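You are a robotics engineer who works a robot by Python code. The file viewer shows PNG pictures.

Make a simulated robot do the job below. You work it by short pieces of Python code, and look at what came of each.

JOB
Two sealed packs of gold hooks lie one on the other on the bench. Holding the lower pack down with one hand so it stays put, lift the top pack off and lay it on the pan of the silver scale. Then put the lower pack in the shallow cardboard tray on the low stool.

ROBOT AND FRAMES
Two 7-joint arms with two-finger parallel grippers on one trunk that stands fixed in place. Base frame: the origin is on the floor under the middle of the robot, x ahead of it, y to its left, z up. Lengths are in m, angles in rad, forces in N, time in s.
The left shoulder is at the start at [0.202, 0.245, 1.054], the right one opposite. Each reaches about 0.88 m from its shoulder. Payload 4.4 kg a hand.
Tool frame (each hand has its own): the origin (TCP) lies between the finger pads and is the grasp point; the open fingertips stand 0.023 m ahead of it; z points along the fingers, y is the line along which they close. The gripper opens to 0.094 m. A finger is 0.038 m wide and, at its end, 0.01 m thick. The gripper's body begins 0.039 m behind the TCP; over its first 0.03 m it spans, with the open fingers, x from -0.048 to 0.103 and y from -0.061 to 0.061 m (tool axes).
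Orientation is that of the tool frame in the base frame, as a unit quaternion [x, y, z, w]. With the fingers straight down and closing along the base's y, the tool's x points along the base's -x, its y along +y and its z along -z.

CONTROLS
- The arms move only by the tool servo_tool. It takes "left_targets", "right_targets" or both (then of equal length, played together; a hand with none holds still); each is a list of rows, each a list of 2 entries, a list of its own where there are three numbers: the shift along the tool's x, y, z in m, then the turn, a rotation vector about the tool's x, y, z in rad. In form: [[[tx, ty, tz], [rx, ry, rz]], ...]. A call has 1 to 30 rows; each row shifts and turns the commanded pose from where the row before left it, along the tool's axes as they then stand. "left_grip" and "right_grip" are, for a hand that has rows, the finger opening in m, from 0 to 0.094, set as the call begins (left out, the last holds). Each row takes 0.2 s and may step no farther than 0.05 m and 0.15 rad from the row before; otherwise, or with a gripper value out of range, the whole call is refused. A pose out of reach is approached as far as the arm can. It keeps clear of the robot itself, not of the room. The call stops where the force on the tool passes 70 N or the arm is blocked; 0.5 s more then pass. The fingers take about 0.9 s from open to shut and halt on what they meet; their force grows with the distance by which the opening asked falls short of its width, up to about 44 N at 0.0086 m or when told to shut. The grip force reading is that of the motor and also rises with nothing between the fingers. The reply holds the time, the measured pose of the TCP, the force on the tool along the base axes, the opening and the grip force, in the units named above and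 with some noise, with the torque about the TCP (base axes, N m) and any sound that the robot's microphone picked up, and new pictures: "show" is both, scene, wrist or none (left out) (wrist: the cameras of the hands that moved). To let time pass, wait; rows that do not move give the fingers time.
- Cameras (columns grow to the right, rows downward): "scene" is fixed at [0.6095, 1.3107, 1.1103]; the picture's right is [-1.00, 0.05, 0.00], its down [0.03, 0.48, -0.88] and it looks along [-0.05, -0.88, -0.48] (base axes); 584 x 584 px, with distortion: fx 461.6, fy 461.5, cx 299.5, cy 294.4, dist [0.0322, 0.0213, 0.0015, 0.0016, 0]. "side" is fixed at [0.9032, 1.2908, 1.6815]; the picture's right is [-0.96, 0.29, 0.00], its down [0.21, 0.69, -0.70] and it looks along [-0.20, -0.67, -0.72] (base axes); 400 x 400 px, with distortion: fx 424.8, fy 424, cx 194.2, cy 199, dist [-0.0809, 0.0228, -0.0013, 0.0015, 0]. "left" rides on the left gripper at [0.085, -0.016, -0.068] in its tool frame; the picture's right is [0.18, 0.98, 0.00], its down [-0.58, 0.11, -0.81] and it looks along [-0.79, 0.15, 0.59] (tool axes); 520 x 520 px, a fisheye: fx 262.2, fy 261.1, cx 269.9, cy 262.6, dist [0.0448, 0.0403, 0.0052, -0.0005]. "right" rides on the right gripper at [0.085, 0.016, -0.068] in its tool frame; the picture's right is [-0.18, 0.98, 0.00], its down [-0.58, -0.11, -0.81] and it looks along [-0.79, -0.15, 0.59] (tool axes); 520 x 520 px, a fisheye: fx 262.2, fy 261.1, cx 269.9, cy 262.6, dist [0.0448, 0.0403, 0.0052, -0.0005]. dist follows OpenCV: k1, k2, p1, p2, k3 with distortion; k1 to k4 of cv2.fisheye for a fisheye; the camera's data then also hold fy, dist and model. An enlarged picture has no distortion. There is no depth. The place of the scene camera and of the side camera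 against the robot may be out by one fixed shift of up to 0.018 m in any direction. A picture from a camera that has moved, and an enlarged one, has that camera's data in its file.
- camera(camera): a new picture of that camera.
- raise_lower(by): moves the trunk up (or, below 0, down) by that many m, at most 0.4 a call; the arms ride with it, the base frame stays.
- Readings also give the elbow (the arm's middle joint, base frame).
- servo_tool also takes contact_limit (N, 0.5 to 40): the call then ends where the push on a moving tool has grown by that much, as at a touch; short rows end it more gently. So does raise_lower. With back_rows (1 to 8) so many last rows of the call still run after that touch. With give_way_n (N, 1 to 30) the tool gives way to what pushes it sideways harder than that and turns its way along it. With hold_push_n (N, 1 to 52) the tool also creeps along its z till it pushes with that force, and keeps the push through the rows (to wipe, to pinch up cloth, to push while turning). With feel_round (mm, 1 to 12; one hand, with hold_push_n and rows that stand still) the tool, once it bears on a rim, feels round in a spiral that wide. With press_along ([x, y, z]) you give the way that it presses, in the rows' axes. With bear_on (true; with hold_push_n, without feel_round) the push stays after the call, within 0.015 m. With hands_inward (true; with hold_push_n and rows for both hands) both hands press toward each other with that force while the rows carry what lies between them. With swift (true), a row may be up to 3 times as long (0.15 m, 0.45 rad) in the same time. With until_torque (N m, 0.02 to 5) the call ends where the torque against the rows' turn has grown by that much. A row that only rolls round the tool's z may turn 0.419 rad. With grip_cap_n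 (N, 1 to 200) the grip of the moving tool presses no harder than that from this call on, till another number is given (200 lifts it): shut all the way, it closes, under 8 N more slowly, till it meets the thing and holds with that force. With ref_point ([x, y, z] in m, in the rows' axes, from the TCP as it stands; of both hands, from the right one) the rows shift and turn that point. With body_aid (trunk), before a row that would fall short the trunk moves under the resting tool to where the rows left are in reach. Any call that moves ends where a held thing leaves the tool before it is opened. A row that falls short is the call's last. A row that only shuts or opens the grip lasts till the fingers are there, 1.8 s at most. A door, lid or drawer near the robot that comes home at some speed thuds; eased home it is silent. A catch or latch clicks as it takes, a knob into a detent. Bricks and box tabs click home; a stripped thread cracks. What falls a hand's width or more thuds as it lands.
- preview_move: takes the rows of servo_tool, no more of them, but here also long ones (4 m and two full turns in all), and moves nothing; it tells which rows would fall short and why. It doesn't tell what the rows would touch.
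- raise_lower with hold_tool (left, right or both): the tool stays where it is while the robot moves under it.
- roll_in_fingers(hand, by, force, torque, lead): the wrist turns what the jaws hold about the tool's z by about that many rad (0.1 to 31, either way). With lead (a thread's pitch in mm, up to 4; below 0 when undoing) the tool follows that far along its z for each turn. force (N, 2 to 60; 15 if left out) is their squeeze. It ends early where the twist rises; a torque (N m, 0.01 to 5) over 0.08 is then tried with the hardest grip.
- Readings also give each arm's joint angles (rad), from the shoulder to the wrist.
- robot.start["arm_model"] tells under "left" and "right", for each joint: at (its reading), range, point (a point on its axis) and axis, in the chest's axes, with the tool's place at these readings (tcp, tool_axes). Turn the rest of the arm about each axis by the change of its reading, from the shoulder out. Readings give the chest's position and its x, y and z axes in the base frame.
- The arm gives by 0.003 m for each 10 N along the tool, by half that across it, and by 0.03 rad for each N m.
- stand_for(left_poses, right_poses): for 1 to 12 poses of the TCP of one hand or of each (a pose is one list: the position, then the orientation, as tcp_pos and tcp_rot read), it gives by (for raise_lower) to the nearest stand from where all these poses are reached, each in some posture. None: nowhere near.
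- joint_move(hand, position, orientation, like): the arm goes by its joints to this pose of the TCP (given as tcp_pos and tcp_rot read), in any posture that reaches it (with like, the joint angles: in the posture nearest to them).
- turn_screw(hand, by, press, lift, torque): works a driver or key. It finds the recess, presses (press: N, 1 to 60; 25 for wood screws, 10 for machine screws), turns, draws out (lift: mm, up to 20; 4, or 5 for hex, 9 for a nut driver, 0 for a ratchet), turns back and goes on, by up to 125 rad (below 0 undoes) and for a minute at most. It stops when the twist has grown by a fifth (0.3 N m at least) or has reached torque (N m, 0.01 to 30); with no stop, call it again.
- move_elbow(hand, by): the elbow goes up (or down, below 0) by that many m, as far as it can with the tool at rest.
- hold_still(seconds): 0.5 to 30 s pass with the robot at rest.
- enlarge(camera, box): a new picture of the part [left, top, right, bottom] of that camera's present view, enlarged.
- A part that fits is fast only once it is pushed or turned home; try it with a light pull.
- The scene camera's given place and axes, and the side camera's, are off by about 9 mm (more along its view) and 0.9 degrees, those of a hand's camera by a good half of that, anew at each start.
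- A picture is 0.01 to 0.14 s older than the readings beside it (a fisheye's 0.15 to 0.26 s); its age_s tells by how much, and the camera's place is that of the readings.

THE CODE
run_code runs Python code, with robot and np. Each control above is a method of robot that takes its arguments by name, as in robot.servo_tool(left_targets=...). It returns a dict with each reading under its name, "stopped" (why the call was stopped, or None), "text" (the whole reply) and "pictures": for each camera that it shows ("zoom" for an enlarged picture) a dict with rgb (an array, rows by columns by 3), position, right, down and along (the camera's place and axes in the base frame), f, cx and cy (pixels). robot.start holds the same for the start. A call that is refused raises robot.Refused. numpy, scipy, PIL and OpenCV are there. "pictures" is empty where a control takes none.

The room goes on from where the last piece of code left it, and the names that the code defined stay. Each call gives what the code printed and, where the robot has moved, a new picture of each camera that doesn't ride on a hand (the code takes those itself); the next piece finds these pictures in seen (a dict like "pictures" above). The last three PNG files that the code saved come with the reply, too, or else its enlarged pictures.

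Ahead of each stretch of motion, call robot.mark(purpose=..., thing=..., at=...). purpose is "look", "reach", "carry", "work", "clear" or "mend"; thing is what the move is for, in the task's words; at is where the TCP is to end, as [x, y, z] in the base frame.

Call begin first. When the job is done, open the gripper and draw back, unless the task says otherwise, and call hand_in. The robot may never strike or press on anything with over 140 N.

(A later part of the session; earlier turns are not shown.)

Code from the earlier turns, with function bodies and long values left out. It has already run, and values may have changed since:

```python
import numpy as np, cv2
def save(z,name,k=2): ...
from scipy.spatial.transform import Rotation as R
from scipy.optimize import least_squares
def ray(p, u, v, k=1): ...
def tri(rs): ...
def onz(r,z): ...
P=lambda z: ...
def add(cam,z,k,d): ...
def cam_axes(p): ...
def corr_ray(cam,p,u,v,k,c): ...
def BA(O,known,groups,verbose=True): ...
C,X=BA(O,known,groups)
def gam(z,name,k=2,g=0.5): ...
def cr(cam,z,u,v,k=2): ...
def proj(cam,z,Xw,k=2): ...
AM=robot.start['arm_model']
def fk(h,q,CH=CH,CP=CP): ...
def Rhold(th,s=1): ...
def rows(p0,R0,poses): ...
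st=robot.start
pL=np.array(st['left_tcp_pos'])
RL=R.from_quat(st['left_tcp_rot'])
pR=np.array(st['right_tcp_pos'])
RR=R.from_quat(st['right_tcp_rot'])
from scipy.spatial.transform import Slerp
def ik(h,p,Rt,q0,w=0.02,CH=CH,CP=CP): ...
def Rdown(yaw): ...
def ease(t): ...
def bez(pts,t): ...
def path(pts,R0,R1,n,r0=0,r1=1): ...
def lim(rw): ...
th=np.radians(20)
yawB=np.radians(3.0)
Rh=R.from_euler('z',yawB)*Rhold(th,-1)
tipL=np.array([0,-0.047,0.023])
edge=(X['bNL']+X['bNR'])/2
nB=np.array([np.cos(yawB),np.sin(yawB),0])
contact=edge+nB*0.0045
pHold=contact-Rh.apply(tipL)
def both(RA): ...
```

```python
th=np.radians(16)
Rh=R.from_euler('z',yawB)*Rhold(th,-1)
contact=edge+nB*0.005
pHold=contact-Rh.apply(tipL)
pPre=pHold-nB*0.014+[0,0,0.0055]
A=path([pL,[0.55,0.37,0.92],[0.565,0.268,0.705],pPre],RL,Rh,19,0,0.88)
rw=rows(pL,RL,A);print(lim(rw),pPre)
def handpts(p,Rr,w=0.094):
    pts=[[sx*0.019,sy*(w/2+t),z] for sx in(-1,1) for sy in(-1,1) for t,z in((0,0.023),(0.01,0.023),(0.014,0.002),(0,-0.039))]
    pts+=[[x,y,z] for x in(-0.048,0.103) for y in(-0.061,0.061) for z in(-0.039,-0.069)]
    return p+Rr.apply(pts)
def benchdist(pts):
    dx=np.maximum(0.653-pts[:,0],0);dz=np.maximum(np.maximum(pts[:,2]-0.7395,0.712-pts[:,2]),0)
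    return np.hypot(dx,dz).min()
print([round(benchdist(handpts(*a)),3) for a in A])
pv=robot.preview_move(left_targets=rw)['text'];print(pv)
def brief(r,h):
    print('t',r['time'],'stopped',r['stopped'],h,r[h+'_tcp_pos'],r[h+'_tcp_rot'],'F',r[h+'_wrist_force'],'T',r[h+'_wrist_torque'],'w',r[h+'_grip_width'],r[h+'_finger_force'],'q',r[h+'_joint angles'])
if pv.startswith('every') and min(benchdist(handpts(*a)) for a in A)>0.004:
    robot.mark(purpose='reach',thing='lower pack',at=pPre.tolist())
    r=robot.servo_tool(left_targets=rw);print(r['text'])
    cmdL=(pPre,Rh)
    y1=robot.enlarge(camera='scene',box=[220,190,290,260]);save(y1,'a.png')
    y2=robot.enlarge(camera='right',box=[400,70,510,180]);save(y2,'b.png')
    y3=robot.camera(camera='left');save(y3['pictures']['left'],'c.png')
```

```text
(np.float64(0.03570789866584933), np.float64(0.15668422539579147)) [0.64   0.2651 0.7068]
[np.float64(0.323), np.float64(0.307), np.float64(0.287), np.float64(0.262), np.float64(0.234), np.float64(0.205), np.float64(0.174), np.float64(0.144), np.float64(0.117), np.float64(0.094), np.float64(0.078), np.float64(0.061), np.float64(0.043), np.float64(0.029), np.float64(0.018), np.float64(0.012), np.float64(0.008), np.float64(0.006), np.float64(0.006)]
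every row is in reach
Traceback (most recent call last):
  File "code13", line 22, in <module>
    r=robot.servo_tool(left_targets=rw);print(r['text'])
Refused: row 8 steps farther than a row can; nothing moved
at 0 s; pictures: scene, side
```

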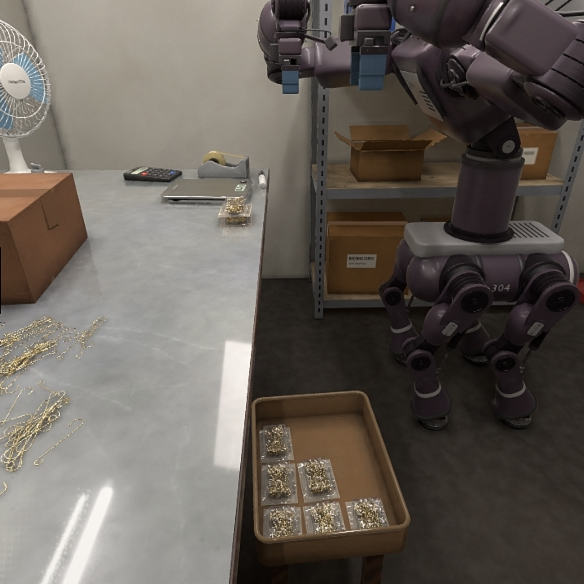

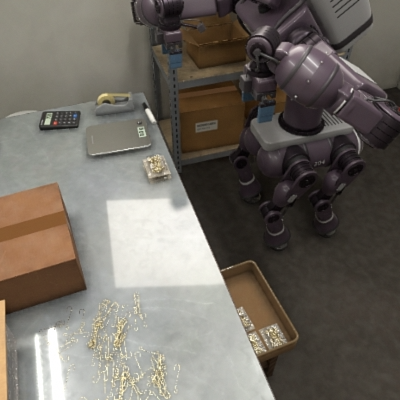

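```python
A=path([pL,[0.55,0.37,0.92],[0.565,0.268,0.705],pPre],RL,Rh,21,0,0.88)
rw=rows(pL,RL,A);print(lim(rw),pPre)
pv=robot.preview_move(left_targets=rw)['text'];print(pv)
if pv.startswith('every') and min(benchdist(handpts(*a)) for a in A)>0.004:
    robot.mark(purpose='reach',thing='lower pack',at=pPre.tolist())
    r=robot.servo_tool(left_targets=rw);print(r['text'])
    cmdL=(pPre,Rh)
    y1=robot.enlarge(camera='scene',box=[220,190,290,260]);save(y1,'a.png')
    y2=robot.enlarge(camera='right',box=[400,70,510,180]);save(y2,'b.png')
    y3=robot.camera(camera='left');save(y3['pictures']['left'],'c.png')
```

```text
(np.float64(0.03234935138566739), np.float64(0.14177940324770524)) [0.64   0.2651 0.7068]
every row is in reach
time: 4.6
left_tcp_pos: [0.6403, 0.2646, 0.7068]
left_tcp_rot: [0.579, -0.549, 0.417, -0.436]
left_wrist_force: [-0.3, 0.9, 0.4]
left_wrist_torque: [0.0, 0.0, -0.02]
left_grip_width: 0.094
left_finger_force: 0.0
left_joint angles: [0.384, 0.316, -0.04, 2.124, -0.328, -0.63, 2.159]
left_elbow: [0.1558, 0.349, 0.6929]
right_tcp_pos: [0.5879, 0.0158, 1.0106]
right_tcp_rot: [0.0, 1.0, 0.0, 0.0]
right_wrist_force: [0.3, 0.4, 0.0]
right_wrist_torque: [0.01, -0.02, -0.03]
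right_grip_width: 0.094
right_finger_force: 0.0
right_joint angles: [2.007, 0.696, -0.873, 1.986, -1.515, 1.969, -1.422]
right_elbow: [0.6035, -0.3035, 1.038]
left joints allow a turn about the tool's z of: [6.283, -1.396]
trunk travel left (down, up): [-0.075, 0.313]
chest position: [0.186, -0.0001, 1.0656]
chest axes: [[0.8013, 0.0, -0.5983], [0.0, 1.0, 0.0], [0.5983, 0.0, 0.8013]]
at 5 s; pictures: scene, side, a.png, b.png, c.png
```

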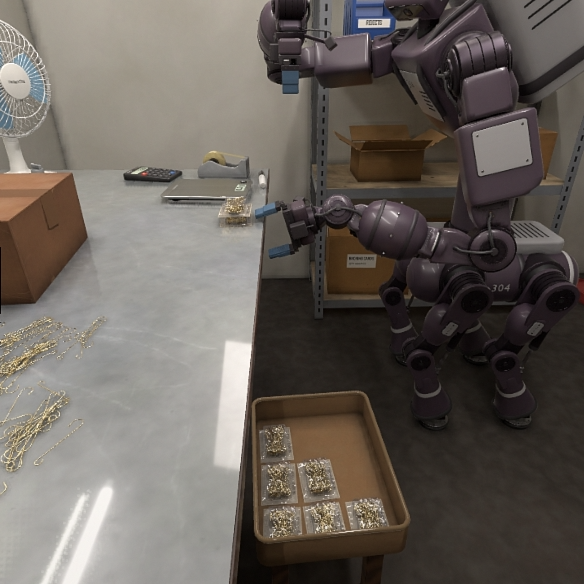

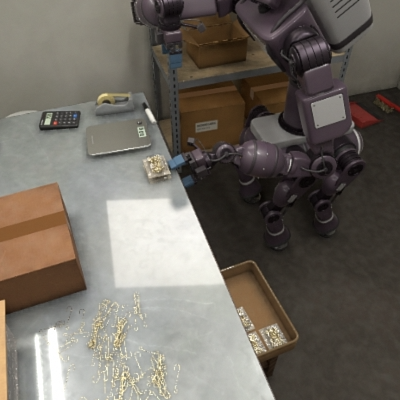

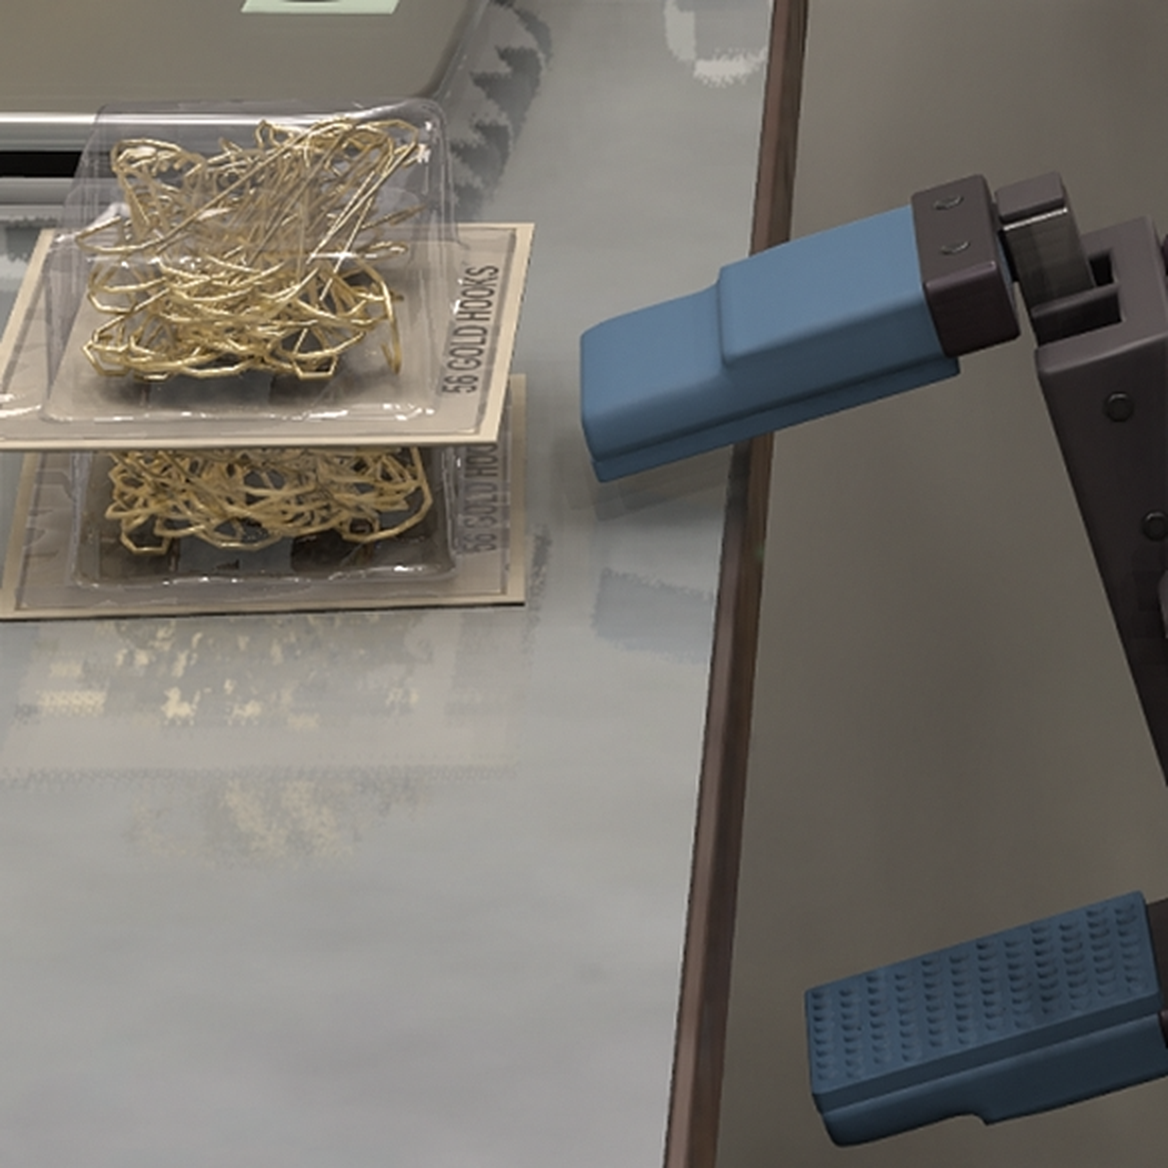

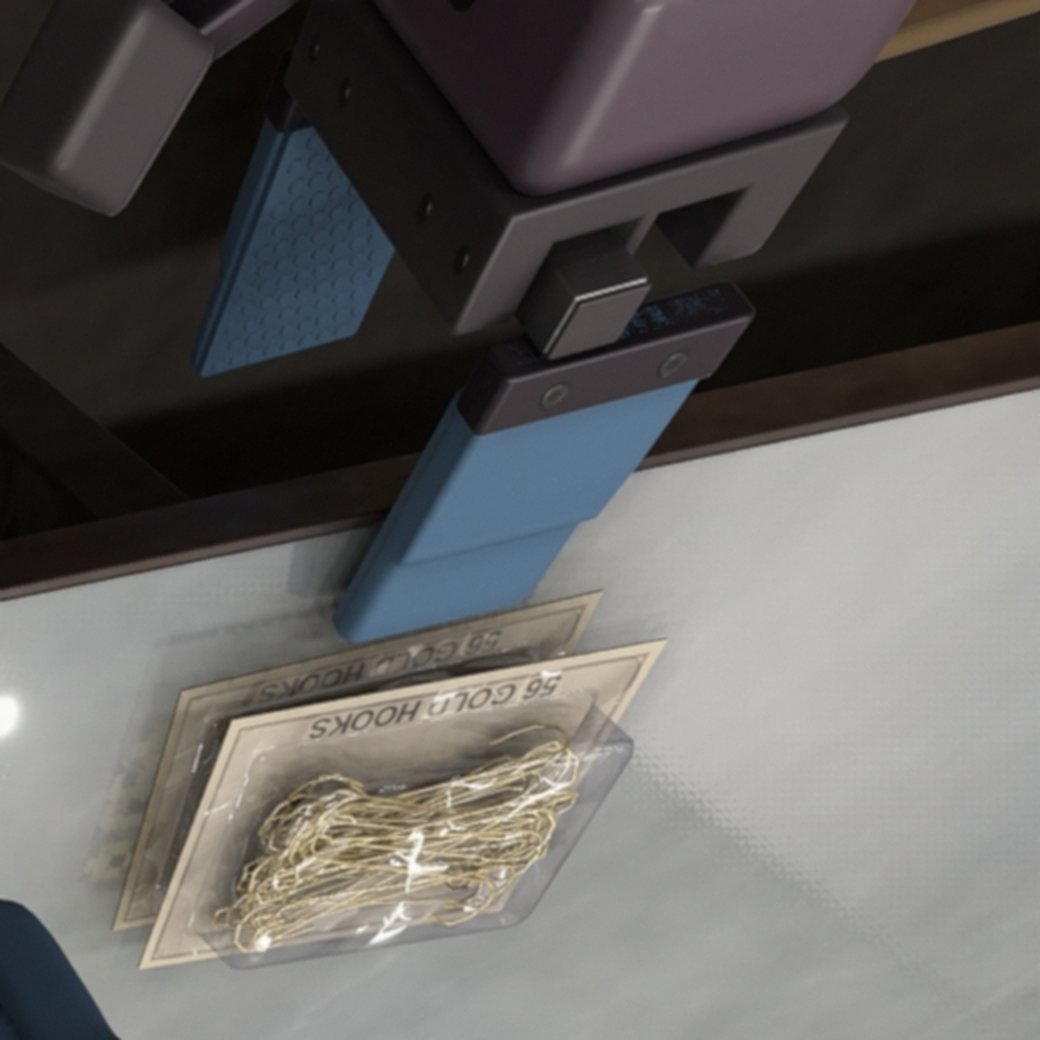

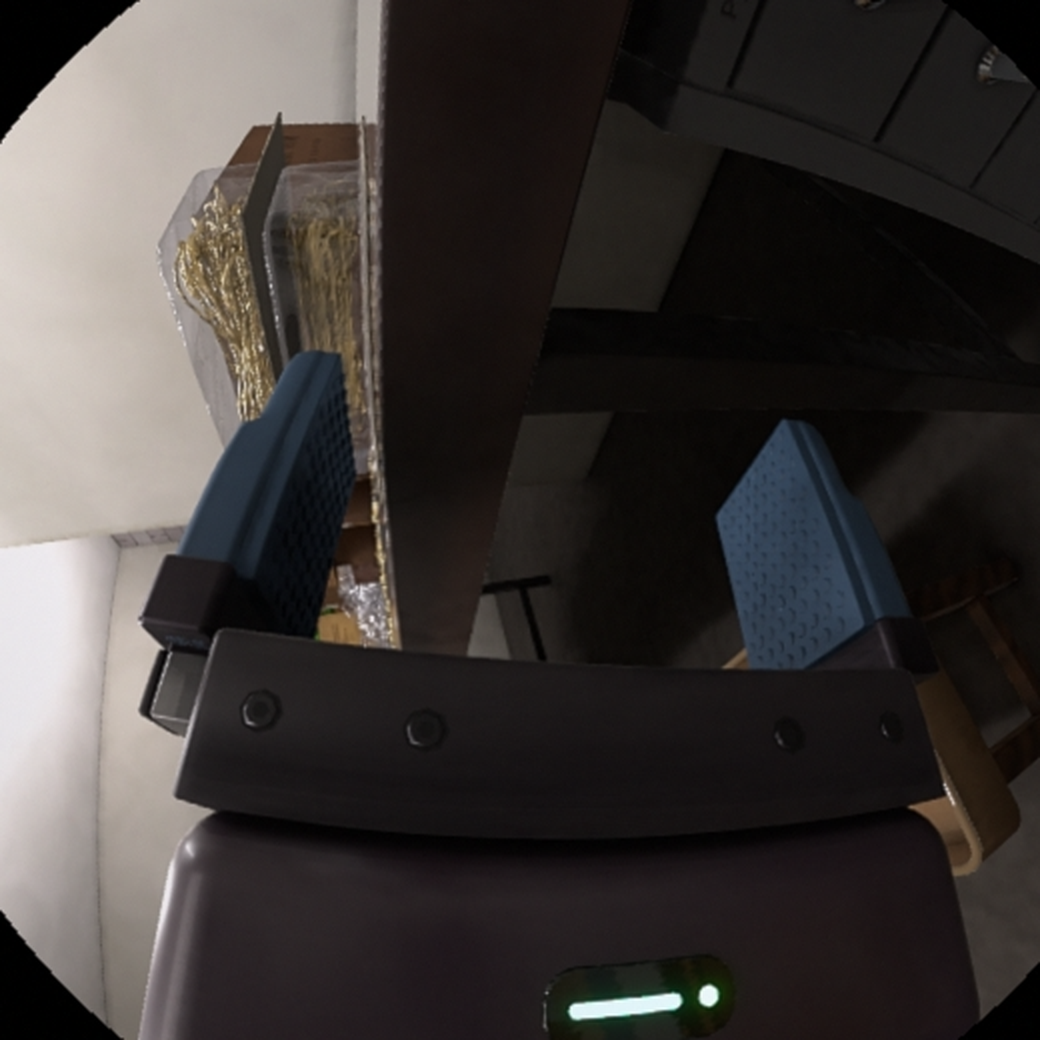

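```python
def pose(r,h): return np.array(r[h+'_tcp_pos']),R.from_quat(r[h+'_tcp_rot'])
p,Rr=pose(r,'left')
for nm,t in dict(innerL=[-0.019,-0.047,0.023],innerR=[0.019,-0.047,0.023],outerL=[-0.019,-0.057,0.023],outerR=[0.019,-0.057,0.023],lowL=[-0.019,0.047,0.023],lowR=[0.019,0.047,0.023]).items():
    w=p+Rr.apply(t);print(nm,w,proj('scene',y1,w),proj('right',y2,w))
for n in('bNL','bNR'):print(n,proj('scene',y1,X[n]),proj('right',y2,X[n]))
y4=robot.enlarge(camera='scene',box=[240,203,266,229]);save(y4,'a.png')
y5=robot.enlarge(camera='left',box=[110,110,230,230]);save(y5,'b.png')
print(P(y4)['f'])
```

```text
innerL [0.6742 0.2855 0.7457] [588.1439 489.6769] [501.439  592.0486]
innerR [0.6761 0.2475 0.7458] [587.3968 398.4694] [324.9385 634.4538]
outerL [0.677  0.2857 0.7553] [564.7636 422.7406] [518.9147 620.83  ]
outerR [0.6789 0.2477 0.7555] [564.7309 333.1794] [339.9008 663.0622]
lowL [0.6487 0.2838 0.6552] [ 797.8304 1089.9947] [355.6568 351.9527]
lowR [0.6506 0.2459 0.6554] [790.9619 984.8493] [199.7911 395.1678]
bNL [524.499  603.2383] [604.5848 590.5157]
bNR [526.3309 375.0107] [180.6913 691.2219]
7300.9
at 5 s; pictures: a.png, b.png
```

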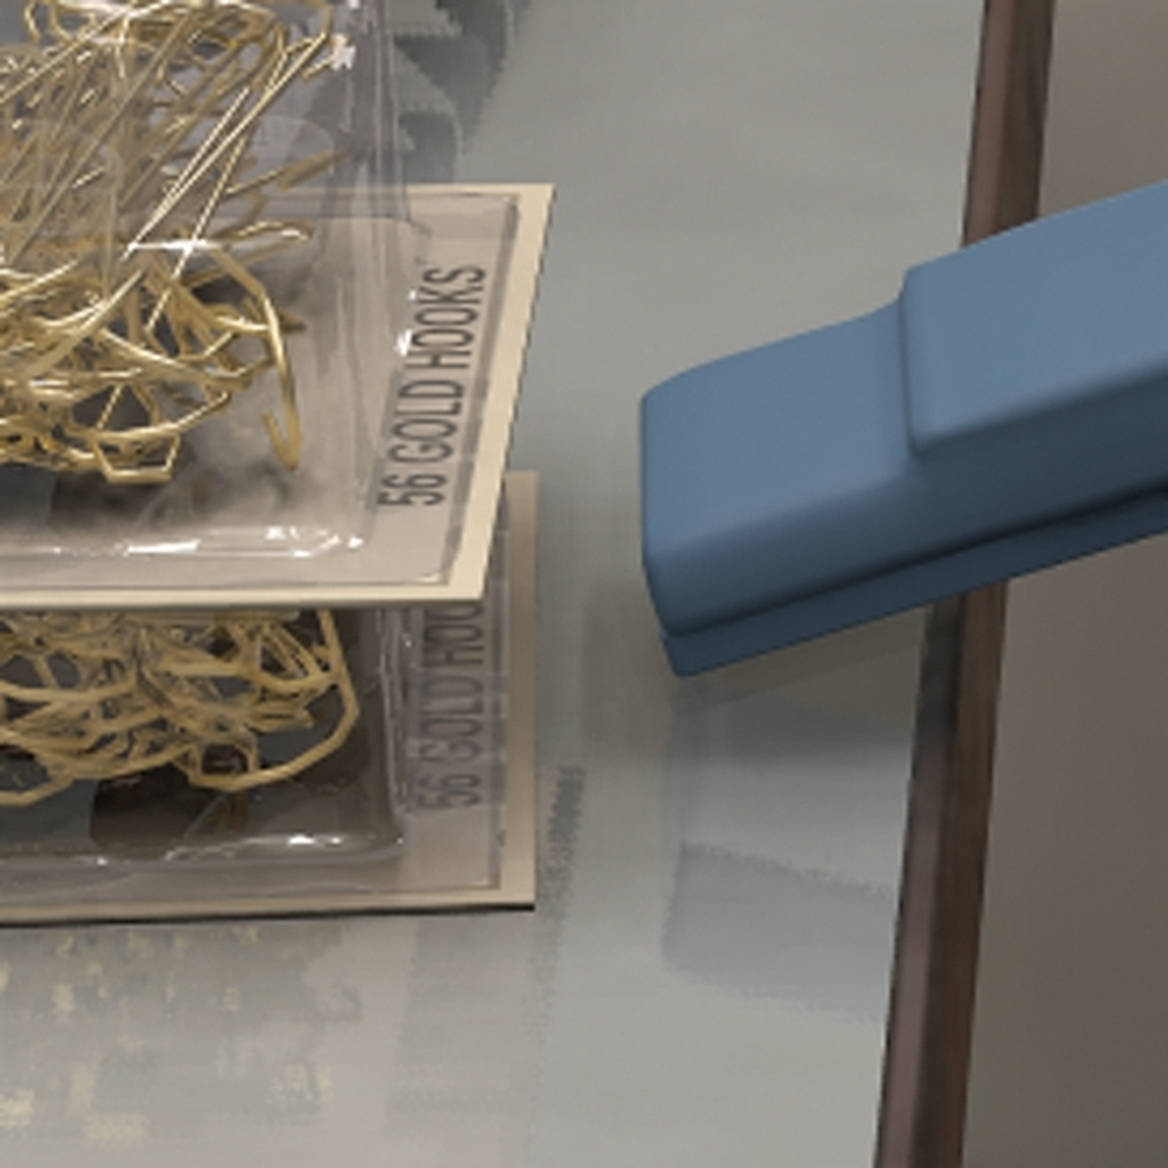

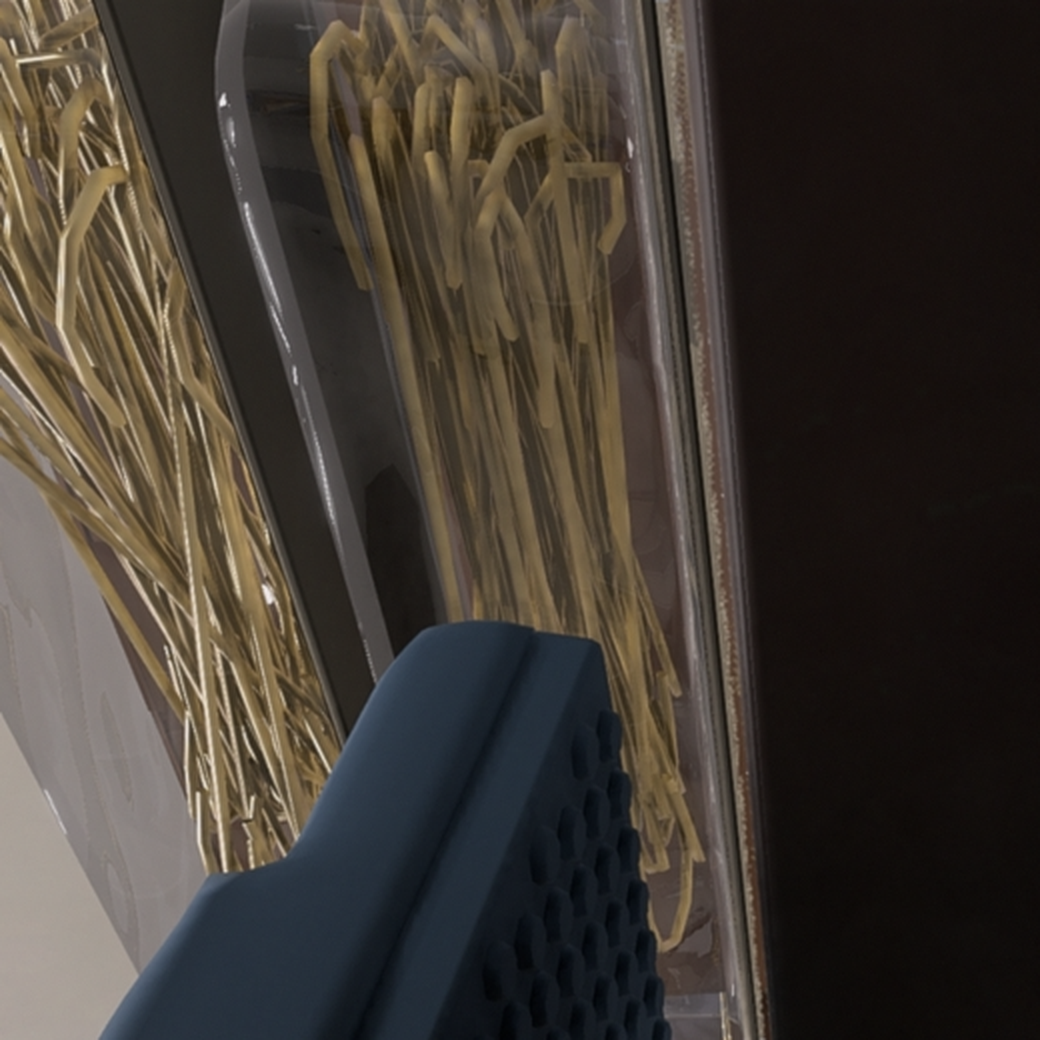

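```python
p0=cmdL[0]
pts=[p0+nB*a+[0,0,-b] for a,b in [(0.005,0),(0.010,0.0005),(0.0138,0.0012),(0.0152,0.0025),(0.0152,0.0045),(0.0152,0.006),(0.0152,0.0075),(0.0152,0.009),(0.0152,0.0105)]]
robot.mark(purpose='reach',thing='lower pack',at=(p0+nB*0.0152+[0,0,-0.0065]).tolist())
r=robot.servo_tool(left_targets=rows(p0,Rh,[(a,Rh) for a in pts]),contact_limit=2.5);brief(r,'left');print(r['text'][:300])
y4=robot.enlarge(camera='scene',box=[240,203,266,229]);save(y4,'a.png')
y5=robot.enlarge(camera='left',box=[110,110,230,230]);save(y5,'b.png')
```

```text
t 6.5 stopped stopped in row 7 (left hand): the force on the tool changed by as much as was asked; the commanded pose now lies on the row's line, as far along as the tool got left [0.6552, 0.2644, 0.7031] [0.578, -0.548, 0.417, -0.437] F [-0.6, -0.5, 0.5] T [0.02, -0.05, 0.03] w 0.094 0.0 q [0.421, 0.314, -0.033, 2.082, -0.319, -0.621, 2.15]
time: 6.5
left_tcp_pos: [0.6552, 0.2644, 0.7031]
left_tcp_rot: [0.578, -0.548, 0.417, -0.437]
left_wrist_force: [-0.6, -0.5, 0.5]
left_wrist_torque: [0.02, -0.05, 0.03]
left_grip_width: 0.094
left_finger_force: 0.0
left_joint angles: [0.421, 0.314, -0.033, 2.082, -0.319, -0.621, 2.15]
left_elbow: [0
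at 7 s; pictures: scene, side, a.png, b.png
```

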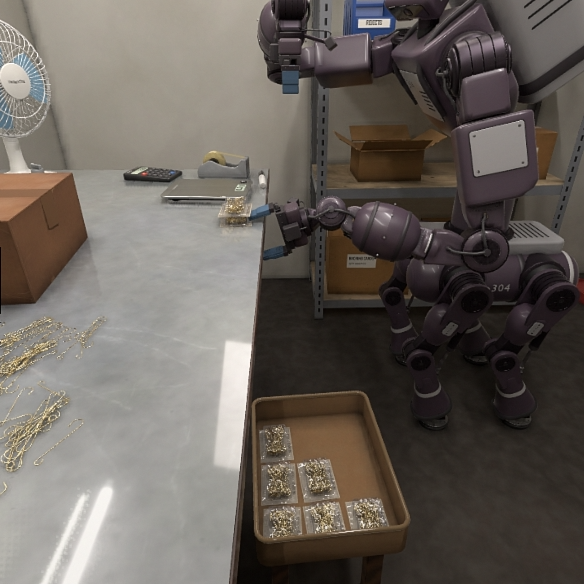

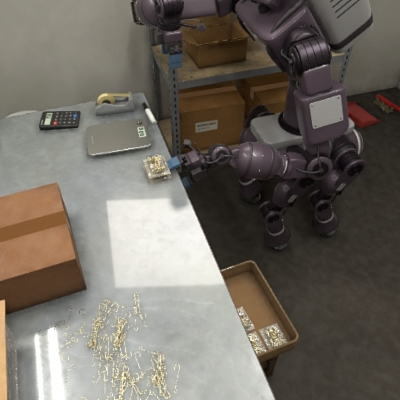

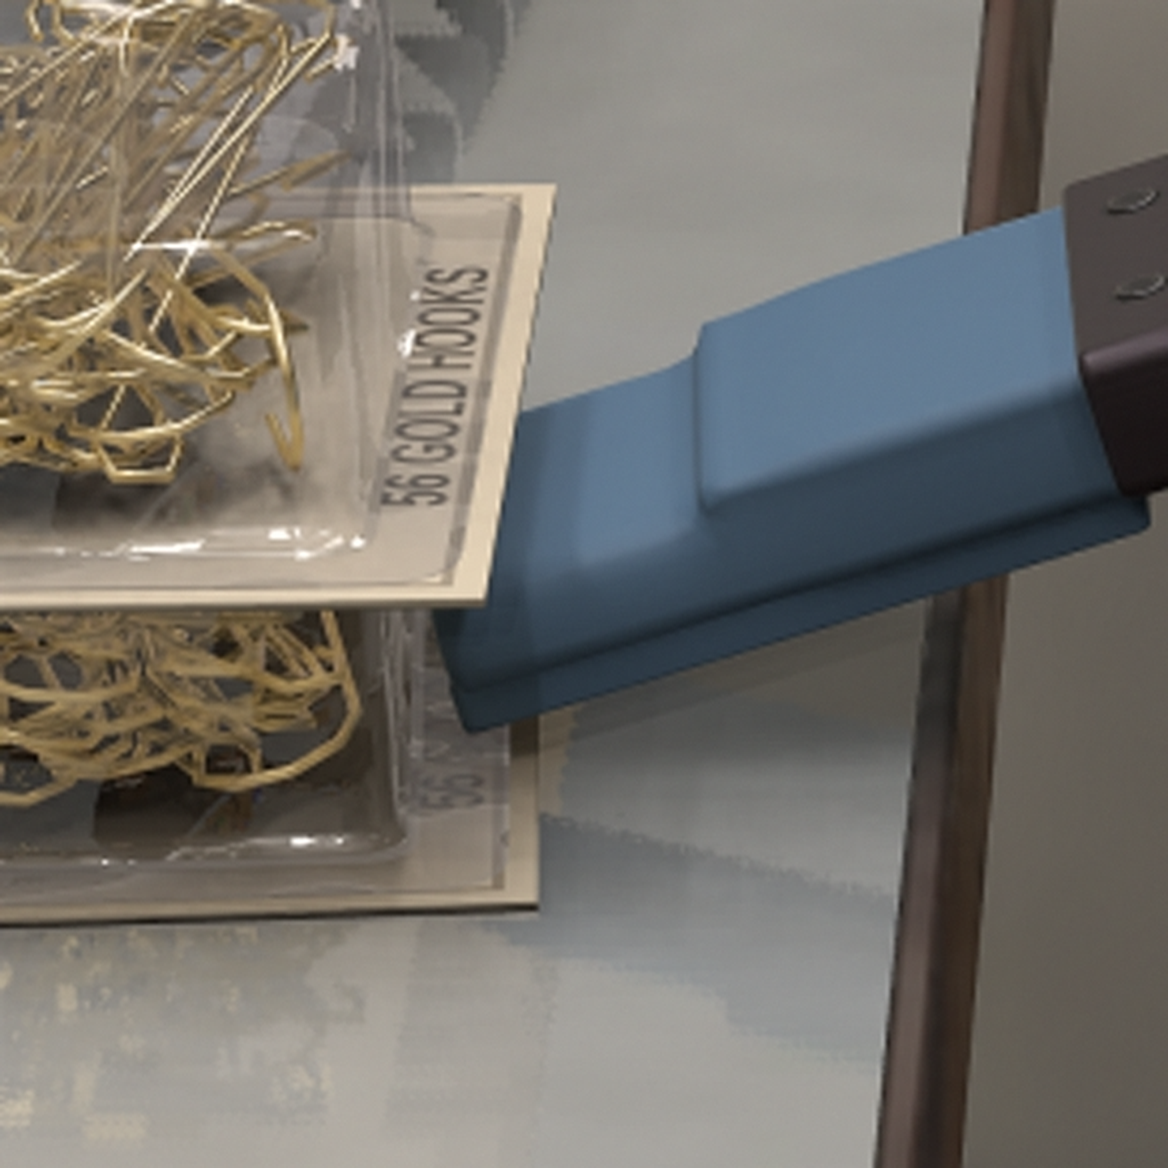

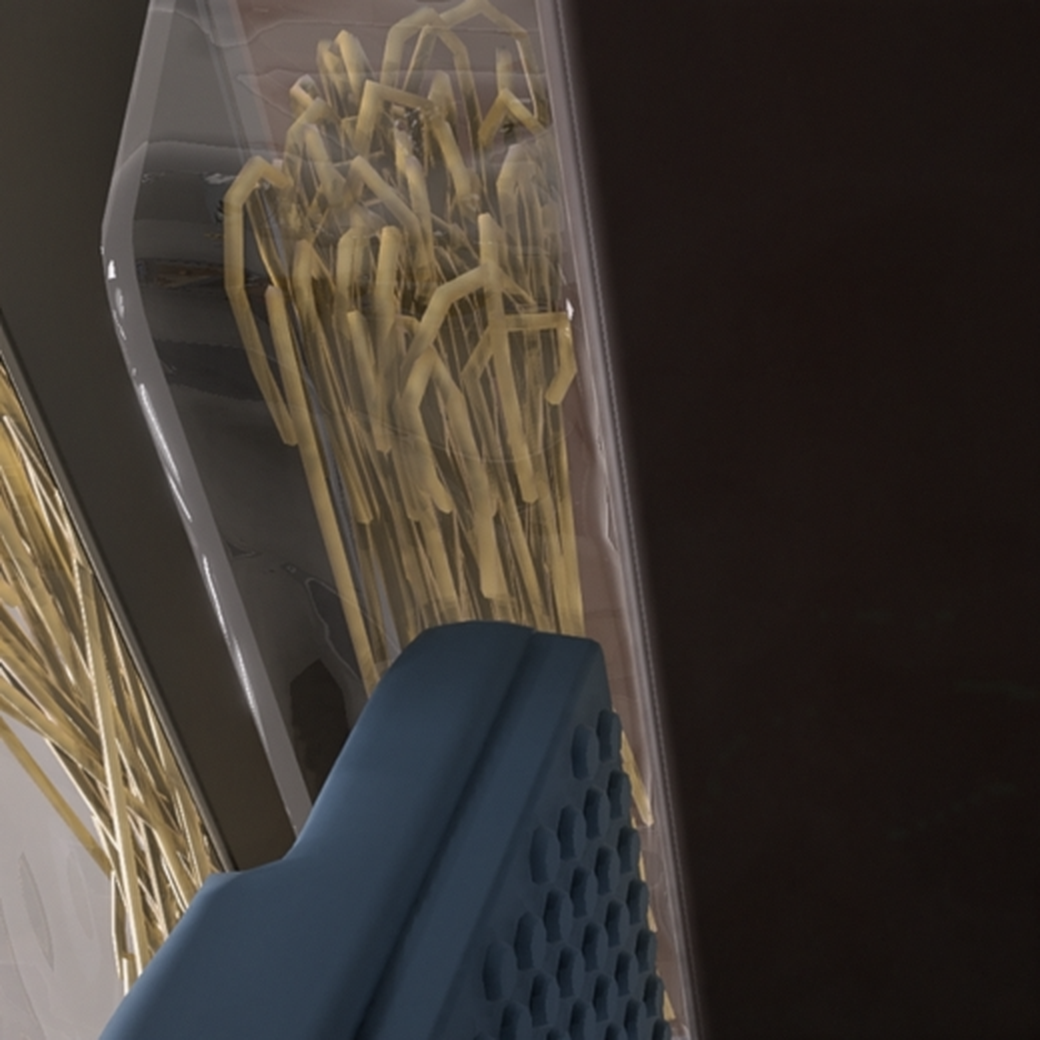

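```python
p,Rr=pose(r,'left')
robot.mark(purpose='work',thing='lower pack',at=(p+[0,0,-0.001]).tolist())
Z=[[0,0,0],[0,0,0]]
r=robot.servo_tool(left_targets=[Z]*4,hold_push_n=6,press_along=Rh.inv().apply([0,0,-1]).tolist(),bear_on=True);print(r['text'])
y4=robot.enlarge(camera='scene',box=[240,203,266,229]);save(y4,'a.png')
```

```text
time: 7.5
left_tcp_pos: [0.6556, 0.2657, 0.7019]
left_tcp_rot: [0.577, -0.547, 0.419, -0.439]
left_wrist_force: [1.1, 1.0, 6.6]
left_mean force: [0.48, 0.67, 4.42]
left_still pressing with: 6
left_wrist_torque: [0.05, -0.16, 0.04]
left_grip_width: 0.094
left_finger_force: 0.0
left_joint angles: [0.421, 0.309, -0.03, 2.077, -0.325, -0.609, 2.152]
left_elbow: [0.1658, 0.3445, 0.6912]
right_tcp_pos: [0.5876, 0.0156, 1.0104]
right_tcp_rot: [0.0, 1.0, 0.0, 0.0]
right_wrist_force: [0.0, -0.1, -0.7]
right_mean force: [0.02, -0.11, -0.03]
right_wrist_torque: [-0.01, -0.01, -0.02]
right_grip_width: 0.094
right_finger_force: 0.0
right_joint angles: [2.007, 0.696, -0.874, 1.986, -1.515, 1.969, -1.424]
right_elbow: [0.6019, -0.3035, 1.031]
left joints allow a turn about the tool's z of: [6.283, -1.396]
trunk travel left (down, up): [-0.075, 0.313]
chest position: [0.1855, -0.0002, 1.0658]
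chest axes: [[0.8018, 0.0001, -0.5976], [0.0, 1.0, 0.0001], [0.5976, -0.0001, 0.8018]]
at 8 s; pictures: scene, side, a.png
```

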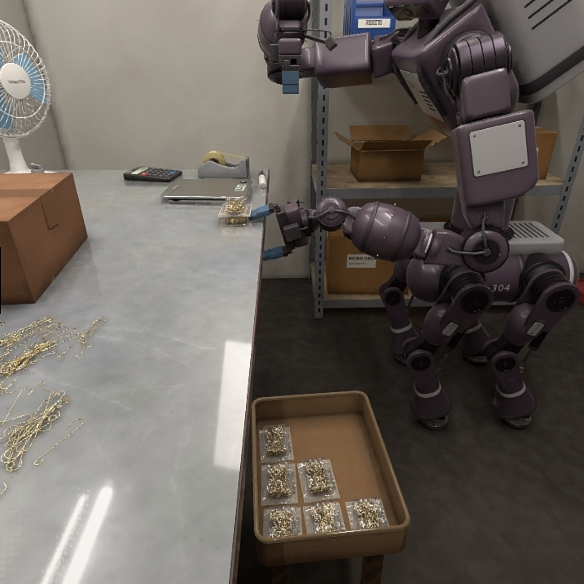

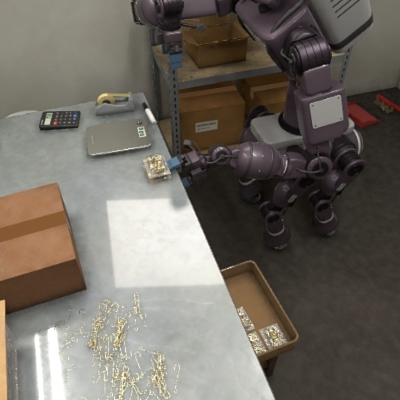

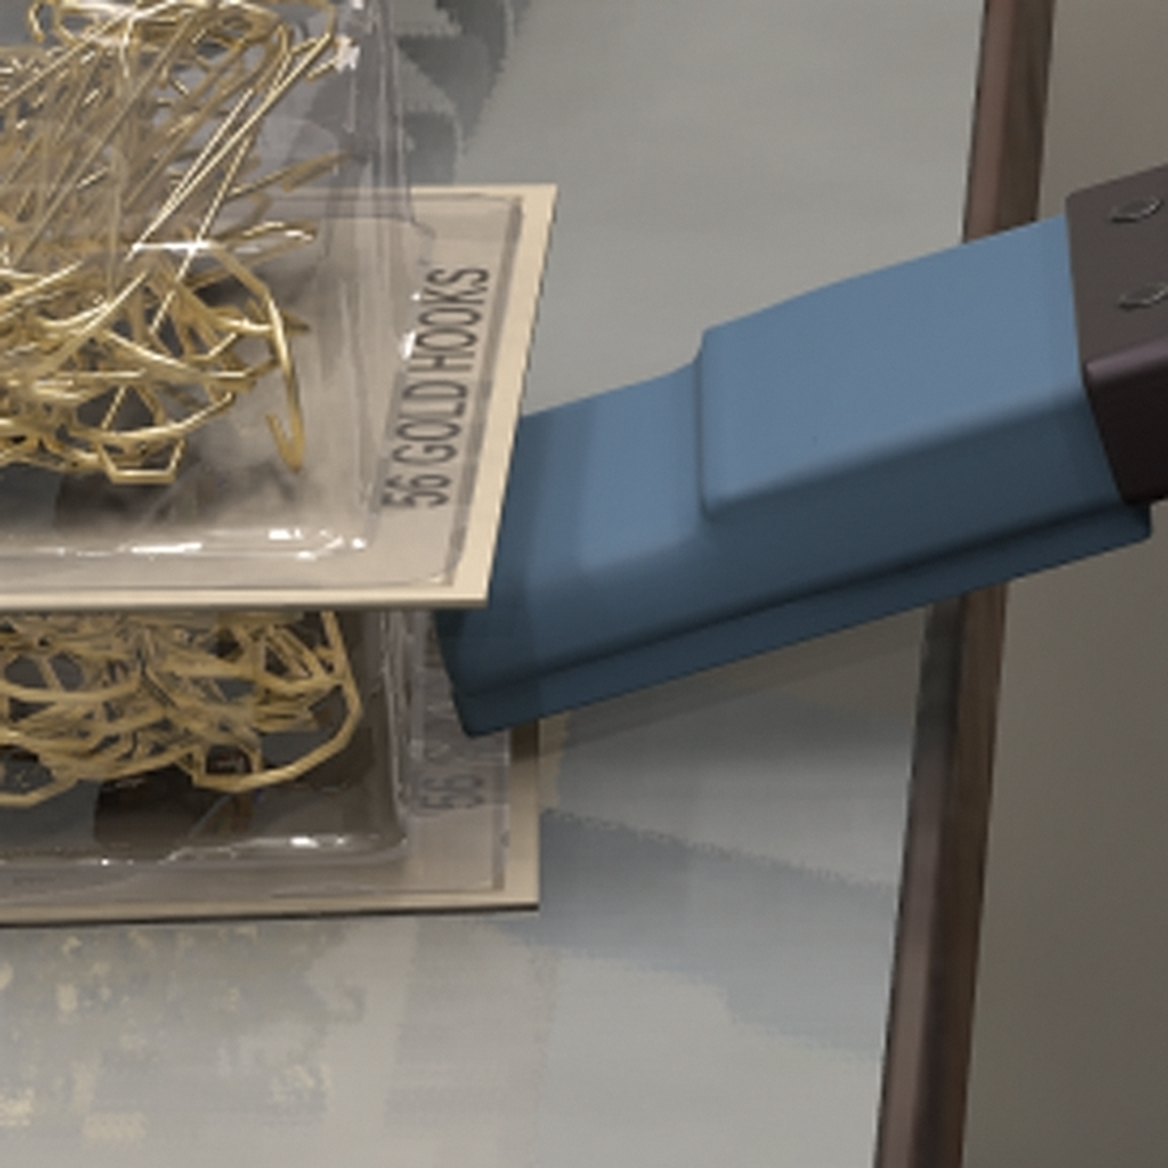

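```python
RgR=R.from_euler('x',np.radians(20))*Rhold(np.pi/2,1)
gR=np.array([0.720,0.266,0.7956])
preR=gR+[0,0,0.034]
A=path([pR,[0.67,0.12,0.95],preR+[0,-0.015,0.045],preR],RR,RgR,17,0,0.88)
rw=rows(pR,RR,A);print(lim(rw))
pv=robot.preview_move(right_targets=rows(pR,RR,A+[(gR,RgR)]))['text'];print(pv)
if pv.startswith('every') and lim(rw)[1]<0.15:
    robot.mark(purpose='reach',thing='top pack',at=preR.tolist())
    r=robot.servo_tool(right_targets=rw,right_grip=0.068);print(r['text'])
    cmdR=(preR,RgR)
    y1=robot.enlarge(camera='scene',box=[200,165,280,245]);save(y1,'a.png')
    y2=robot.enlarge(camera='right',box=[150,70,390,310]);save(y2,'b.png')
    y3=robot.enlarge(camera='side',box=[120,120,200,200]);save(y3,'c.png',2.5)
```

```text
(np.float64(0.03070038201141191), np.float64(0.14167543097339907))
every row is in reach
time: 11.2
left_tcp_pos: [0.6554, 0.2655, 0.7019]
left_tcp_rot: [0.577, -0.547, 0.419, -0.439]
left_wrist_force: [-0.7, 0.7, 6.1]
left_still pressing with: 6
left_wrist_torque: [0.01, -0.22, 0.03]
left_grip_width: 0.094
left_finger_force: 0.2
left_joint angles: [0.421, 0.309, -0.03, 2.079, -0.325, -0.609, 2.15]
left_elbow: [0.1658, 0.3445, 0.6912]
right_tcp_pos: [0.721, 0.2652, 0.8301]
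right_tcp_rot: [0.696, 0.696, 0.124, -0.124]
right_wrist_force: [-0.5, 0.6, -0.3]
right_wrist_torque: [0.04, 0.0, -0.01]
right_grip_width: 0.068
right_finger_force: 0.1
right_joint angles: [2.018, 0.159, -1.159, 0.991, -1.763, 1.269, -0.354]
right_elbow: [0.5782, -0.1088, 0.9813]
right joints allow a turn about the tool's z of: [3.491, -2.618]
trunk travel left (down, up): [-0.075, 0.313]
chest position: [0.1858, -0.0002, 1.0654]
chest axes: [[0.801, 0.0, -0.5987], [0.0, 1.0, 0.0001], [0.5987, -0.0001, 0.801]]
at 11 s; pictures: scene, side, a.png, b.png, c.png
```

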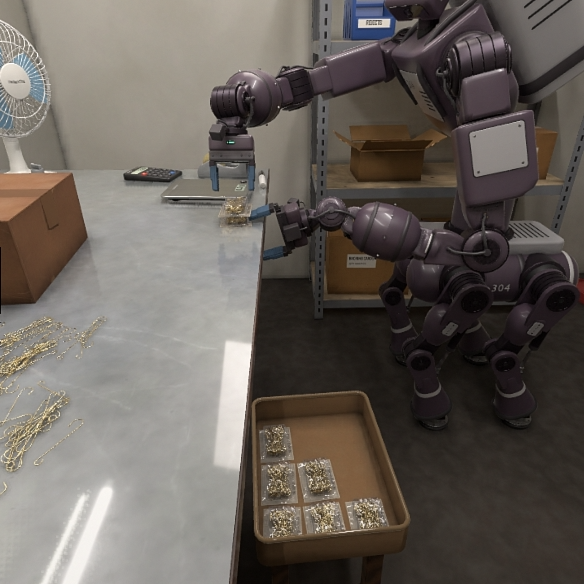

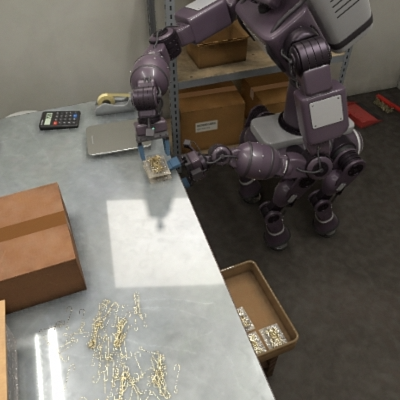

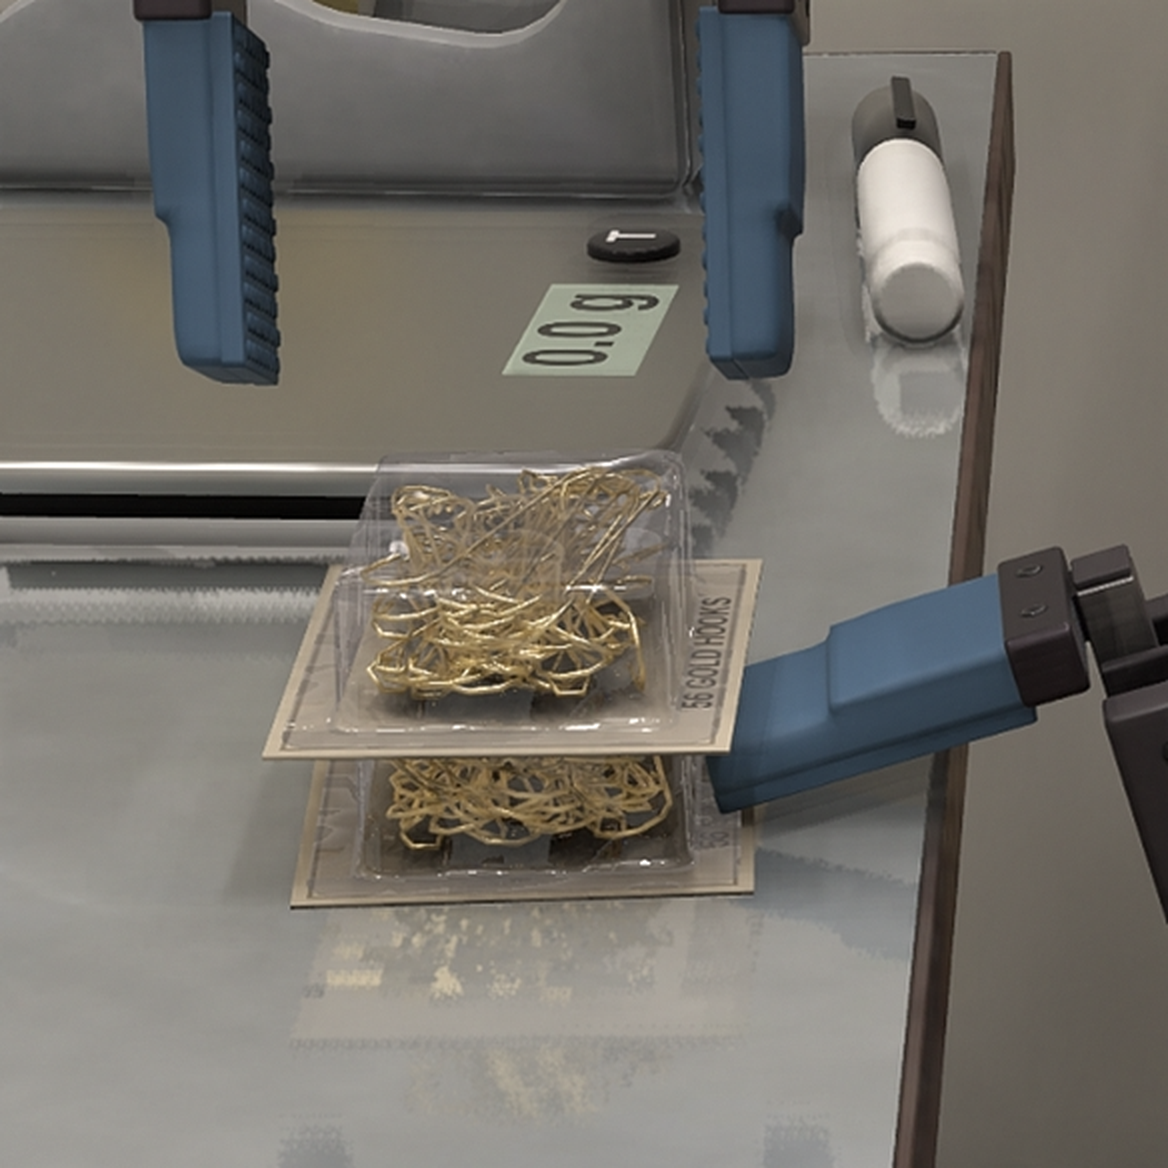

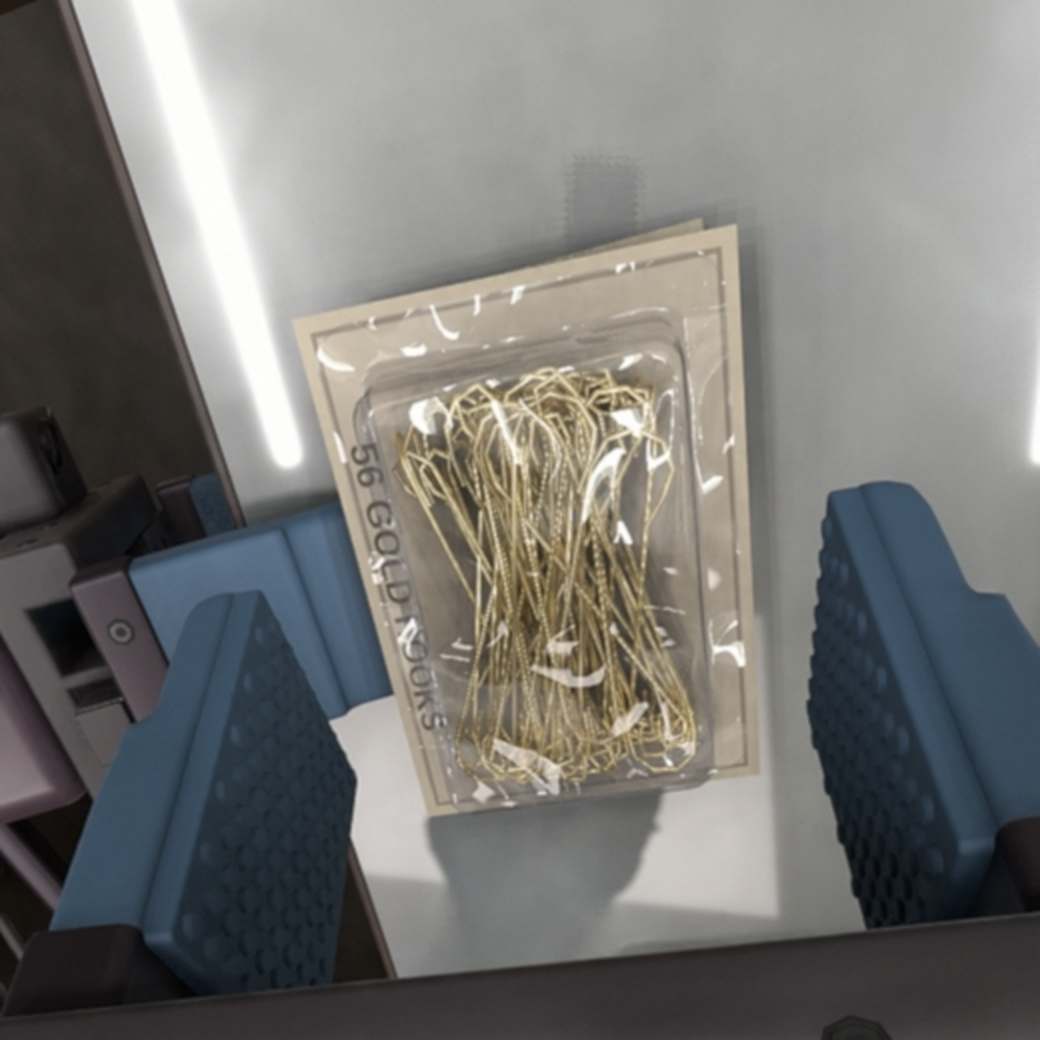

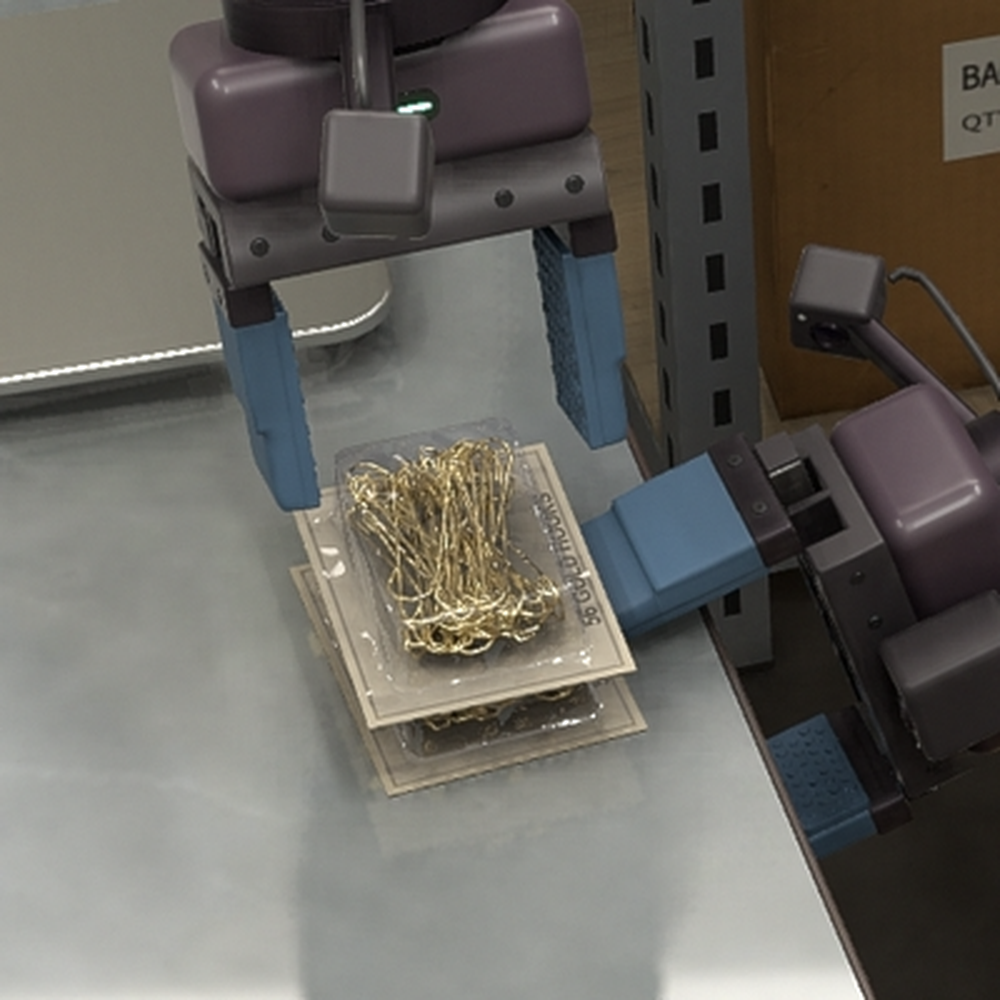

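```python
p,Rr=pose(r,'right')
cs=[onz(cr('right',y2,*uv),0.7642) for uv in [(292,320),(737,224),(760,772),(429,815)]]
print(cs,np.mean(cs,0),[np.linalg.norm(cs[i]-cs[i-1]) for i in range(4)])
for t in [[0.019,0.034,0.023],[-0.019,0.034,0.023],[0.019,-0.034,0.023],[-0.019,-0.034,0.023]]:
    w=p+Rr.apply(t);print(w,proj('scene',y1,w),proj('right',y2,w))
for n in('tNL','tFL','tNR','tFR'):print(n,proj('scene',y1,X[n]))
```

```text
[array([0.6848, 0.3185, 0.7642]), array([0.7541, 0.3185, 0.7642]), array([0.7541, 0.2258, 0.7642]), array([0.6849, 0.2255, 0.7642])] [0.7194 0.2721 0.7642] [np.float64(0.09295668317039704), np.float64(0.06929274445186301), np.float64(0.09271449331702063), np.float64(0.06922953090632811)]
[0.755  0.291  0.8151] [242.7054 369.5771] [817.3179 497.511 ]
[0.755  0.2553 0.802 ] [277.7051 388.5041] [799.2347 722.3636]
[0.687  0.291  0.8151] [697.5369 364.7354] [269.8057 589.6914]
[0.687  0.2553 0.802 ] [716.2054 383.7964] [365.5153 780.0907]
tNL [725.3969 753.6574]
tFL [258.9698 757.4809]
tNR [759.5552 560.0394]
tFR [327.9008 564.7984]
at 11 s; pictures: none, as the robot has not moved
```

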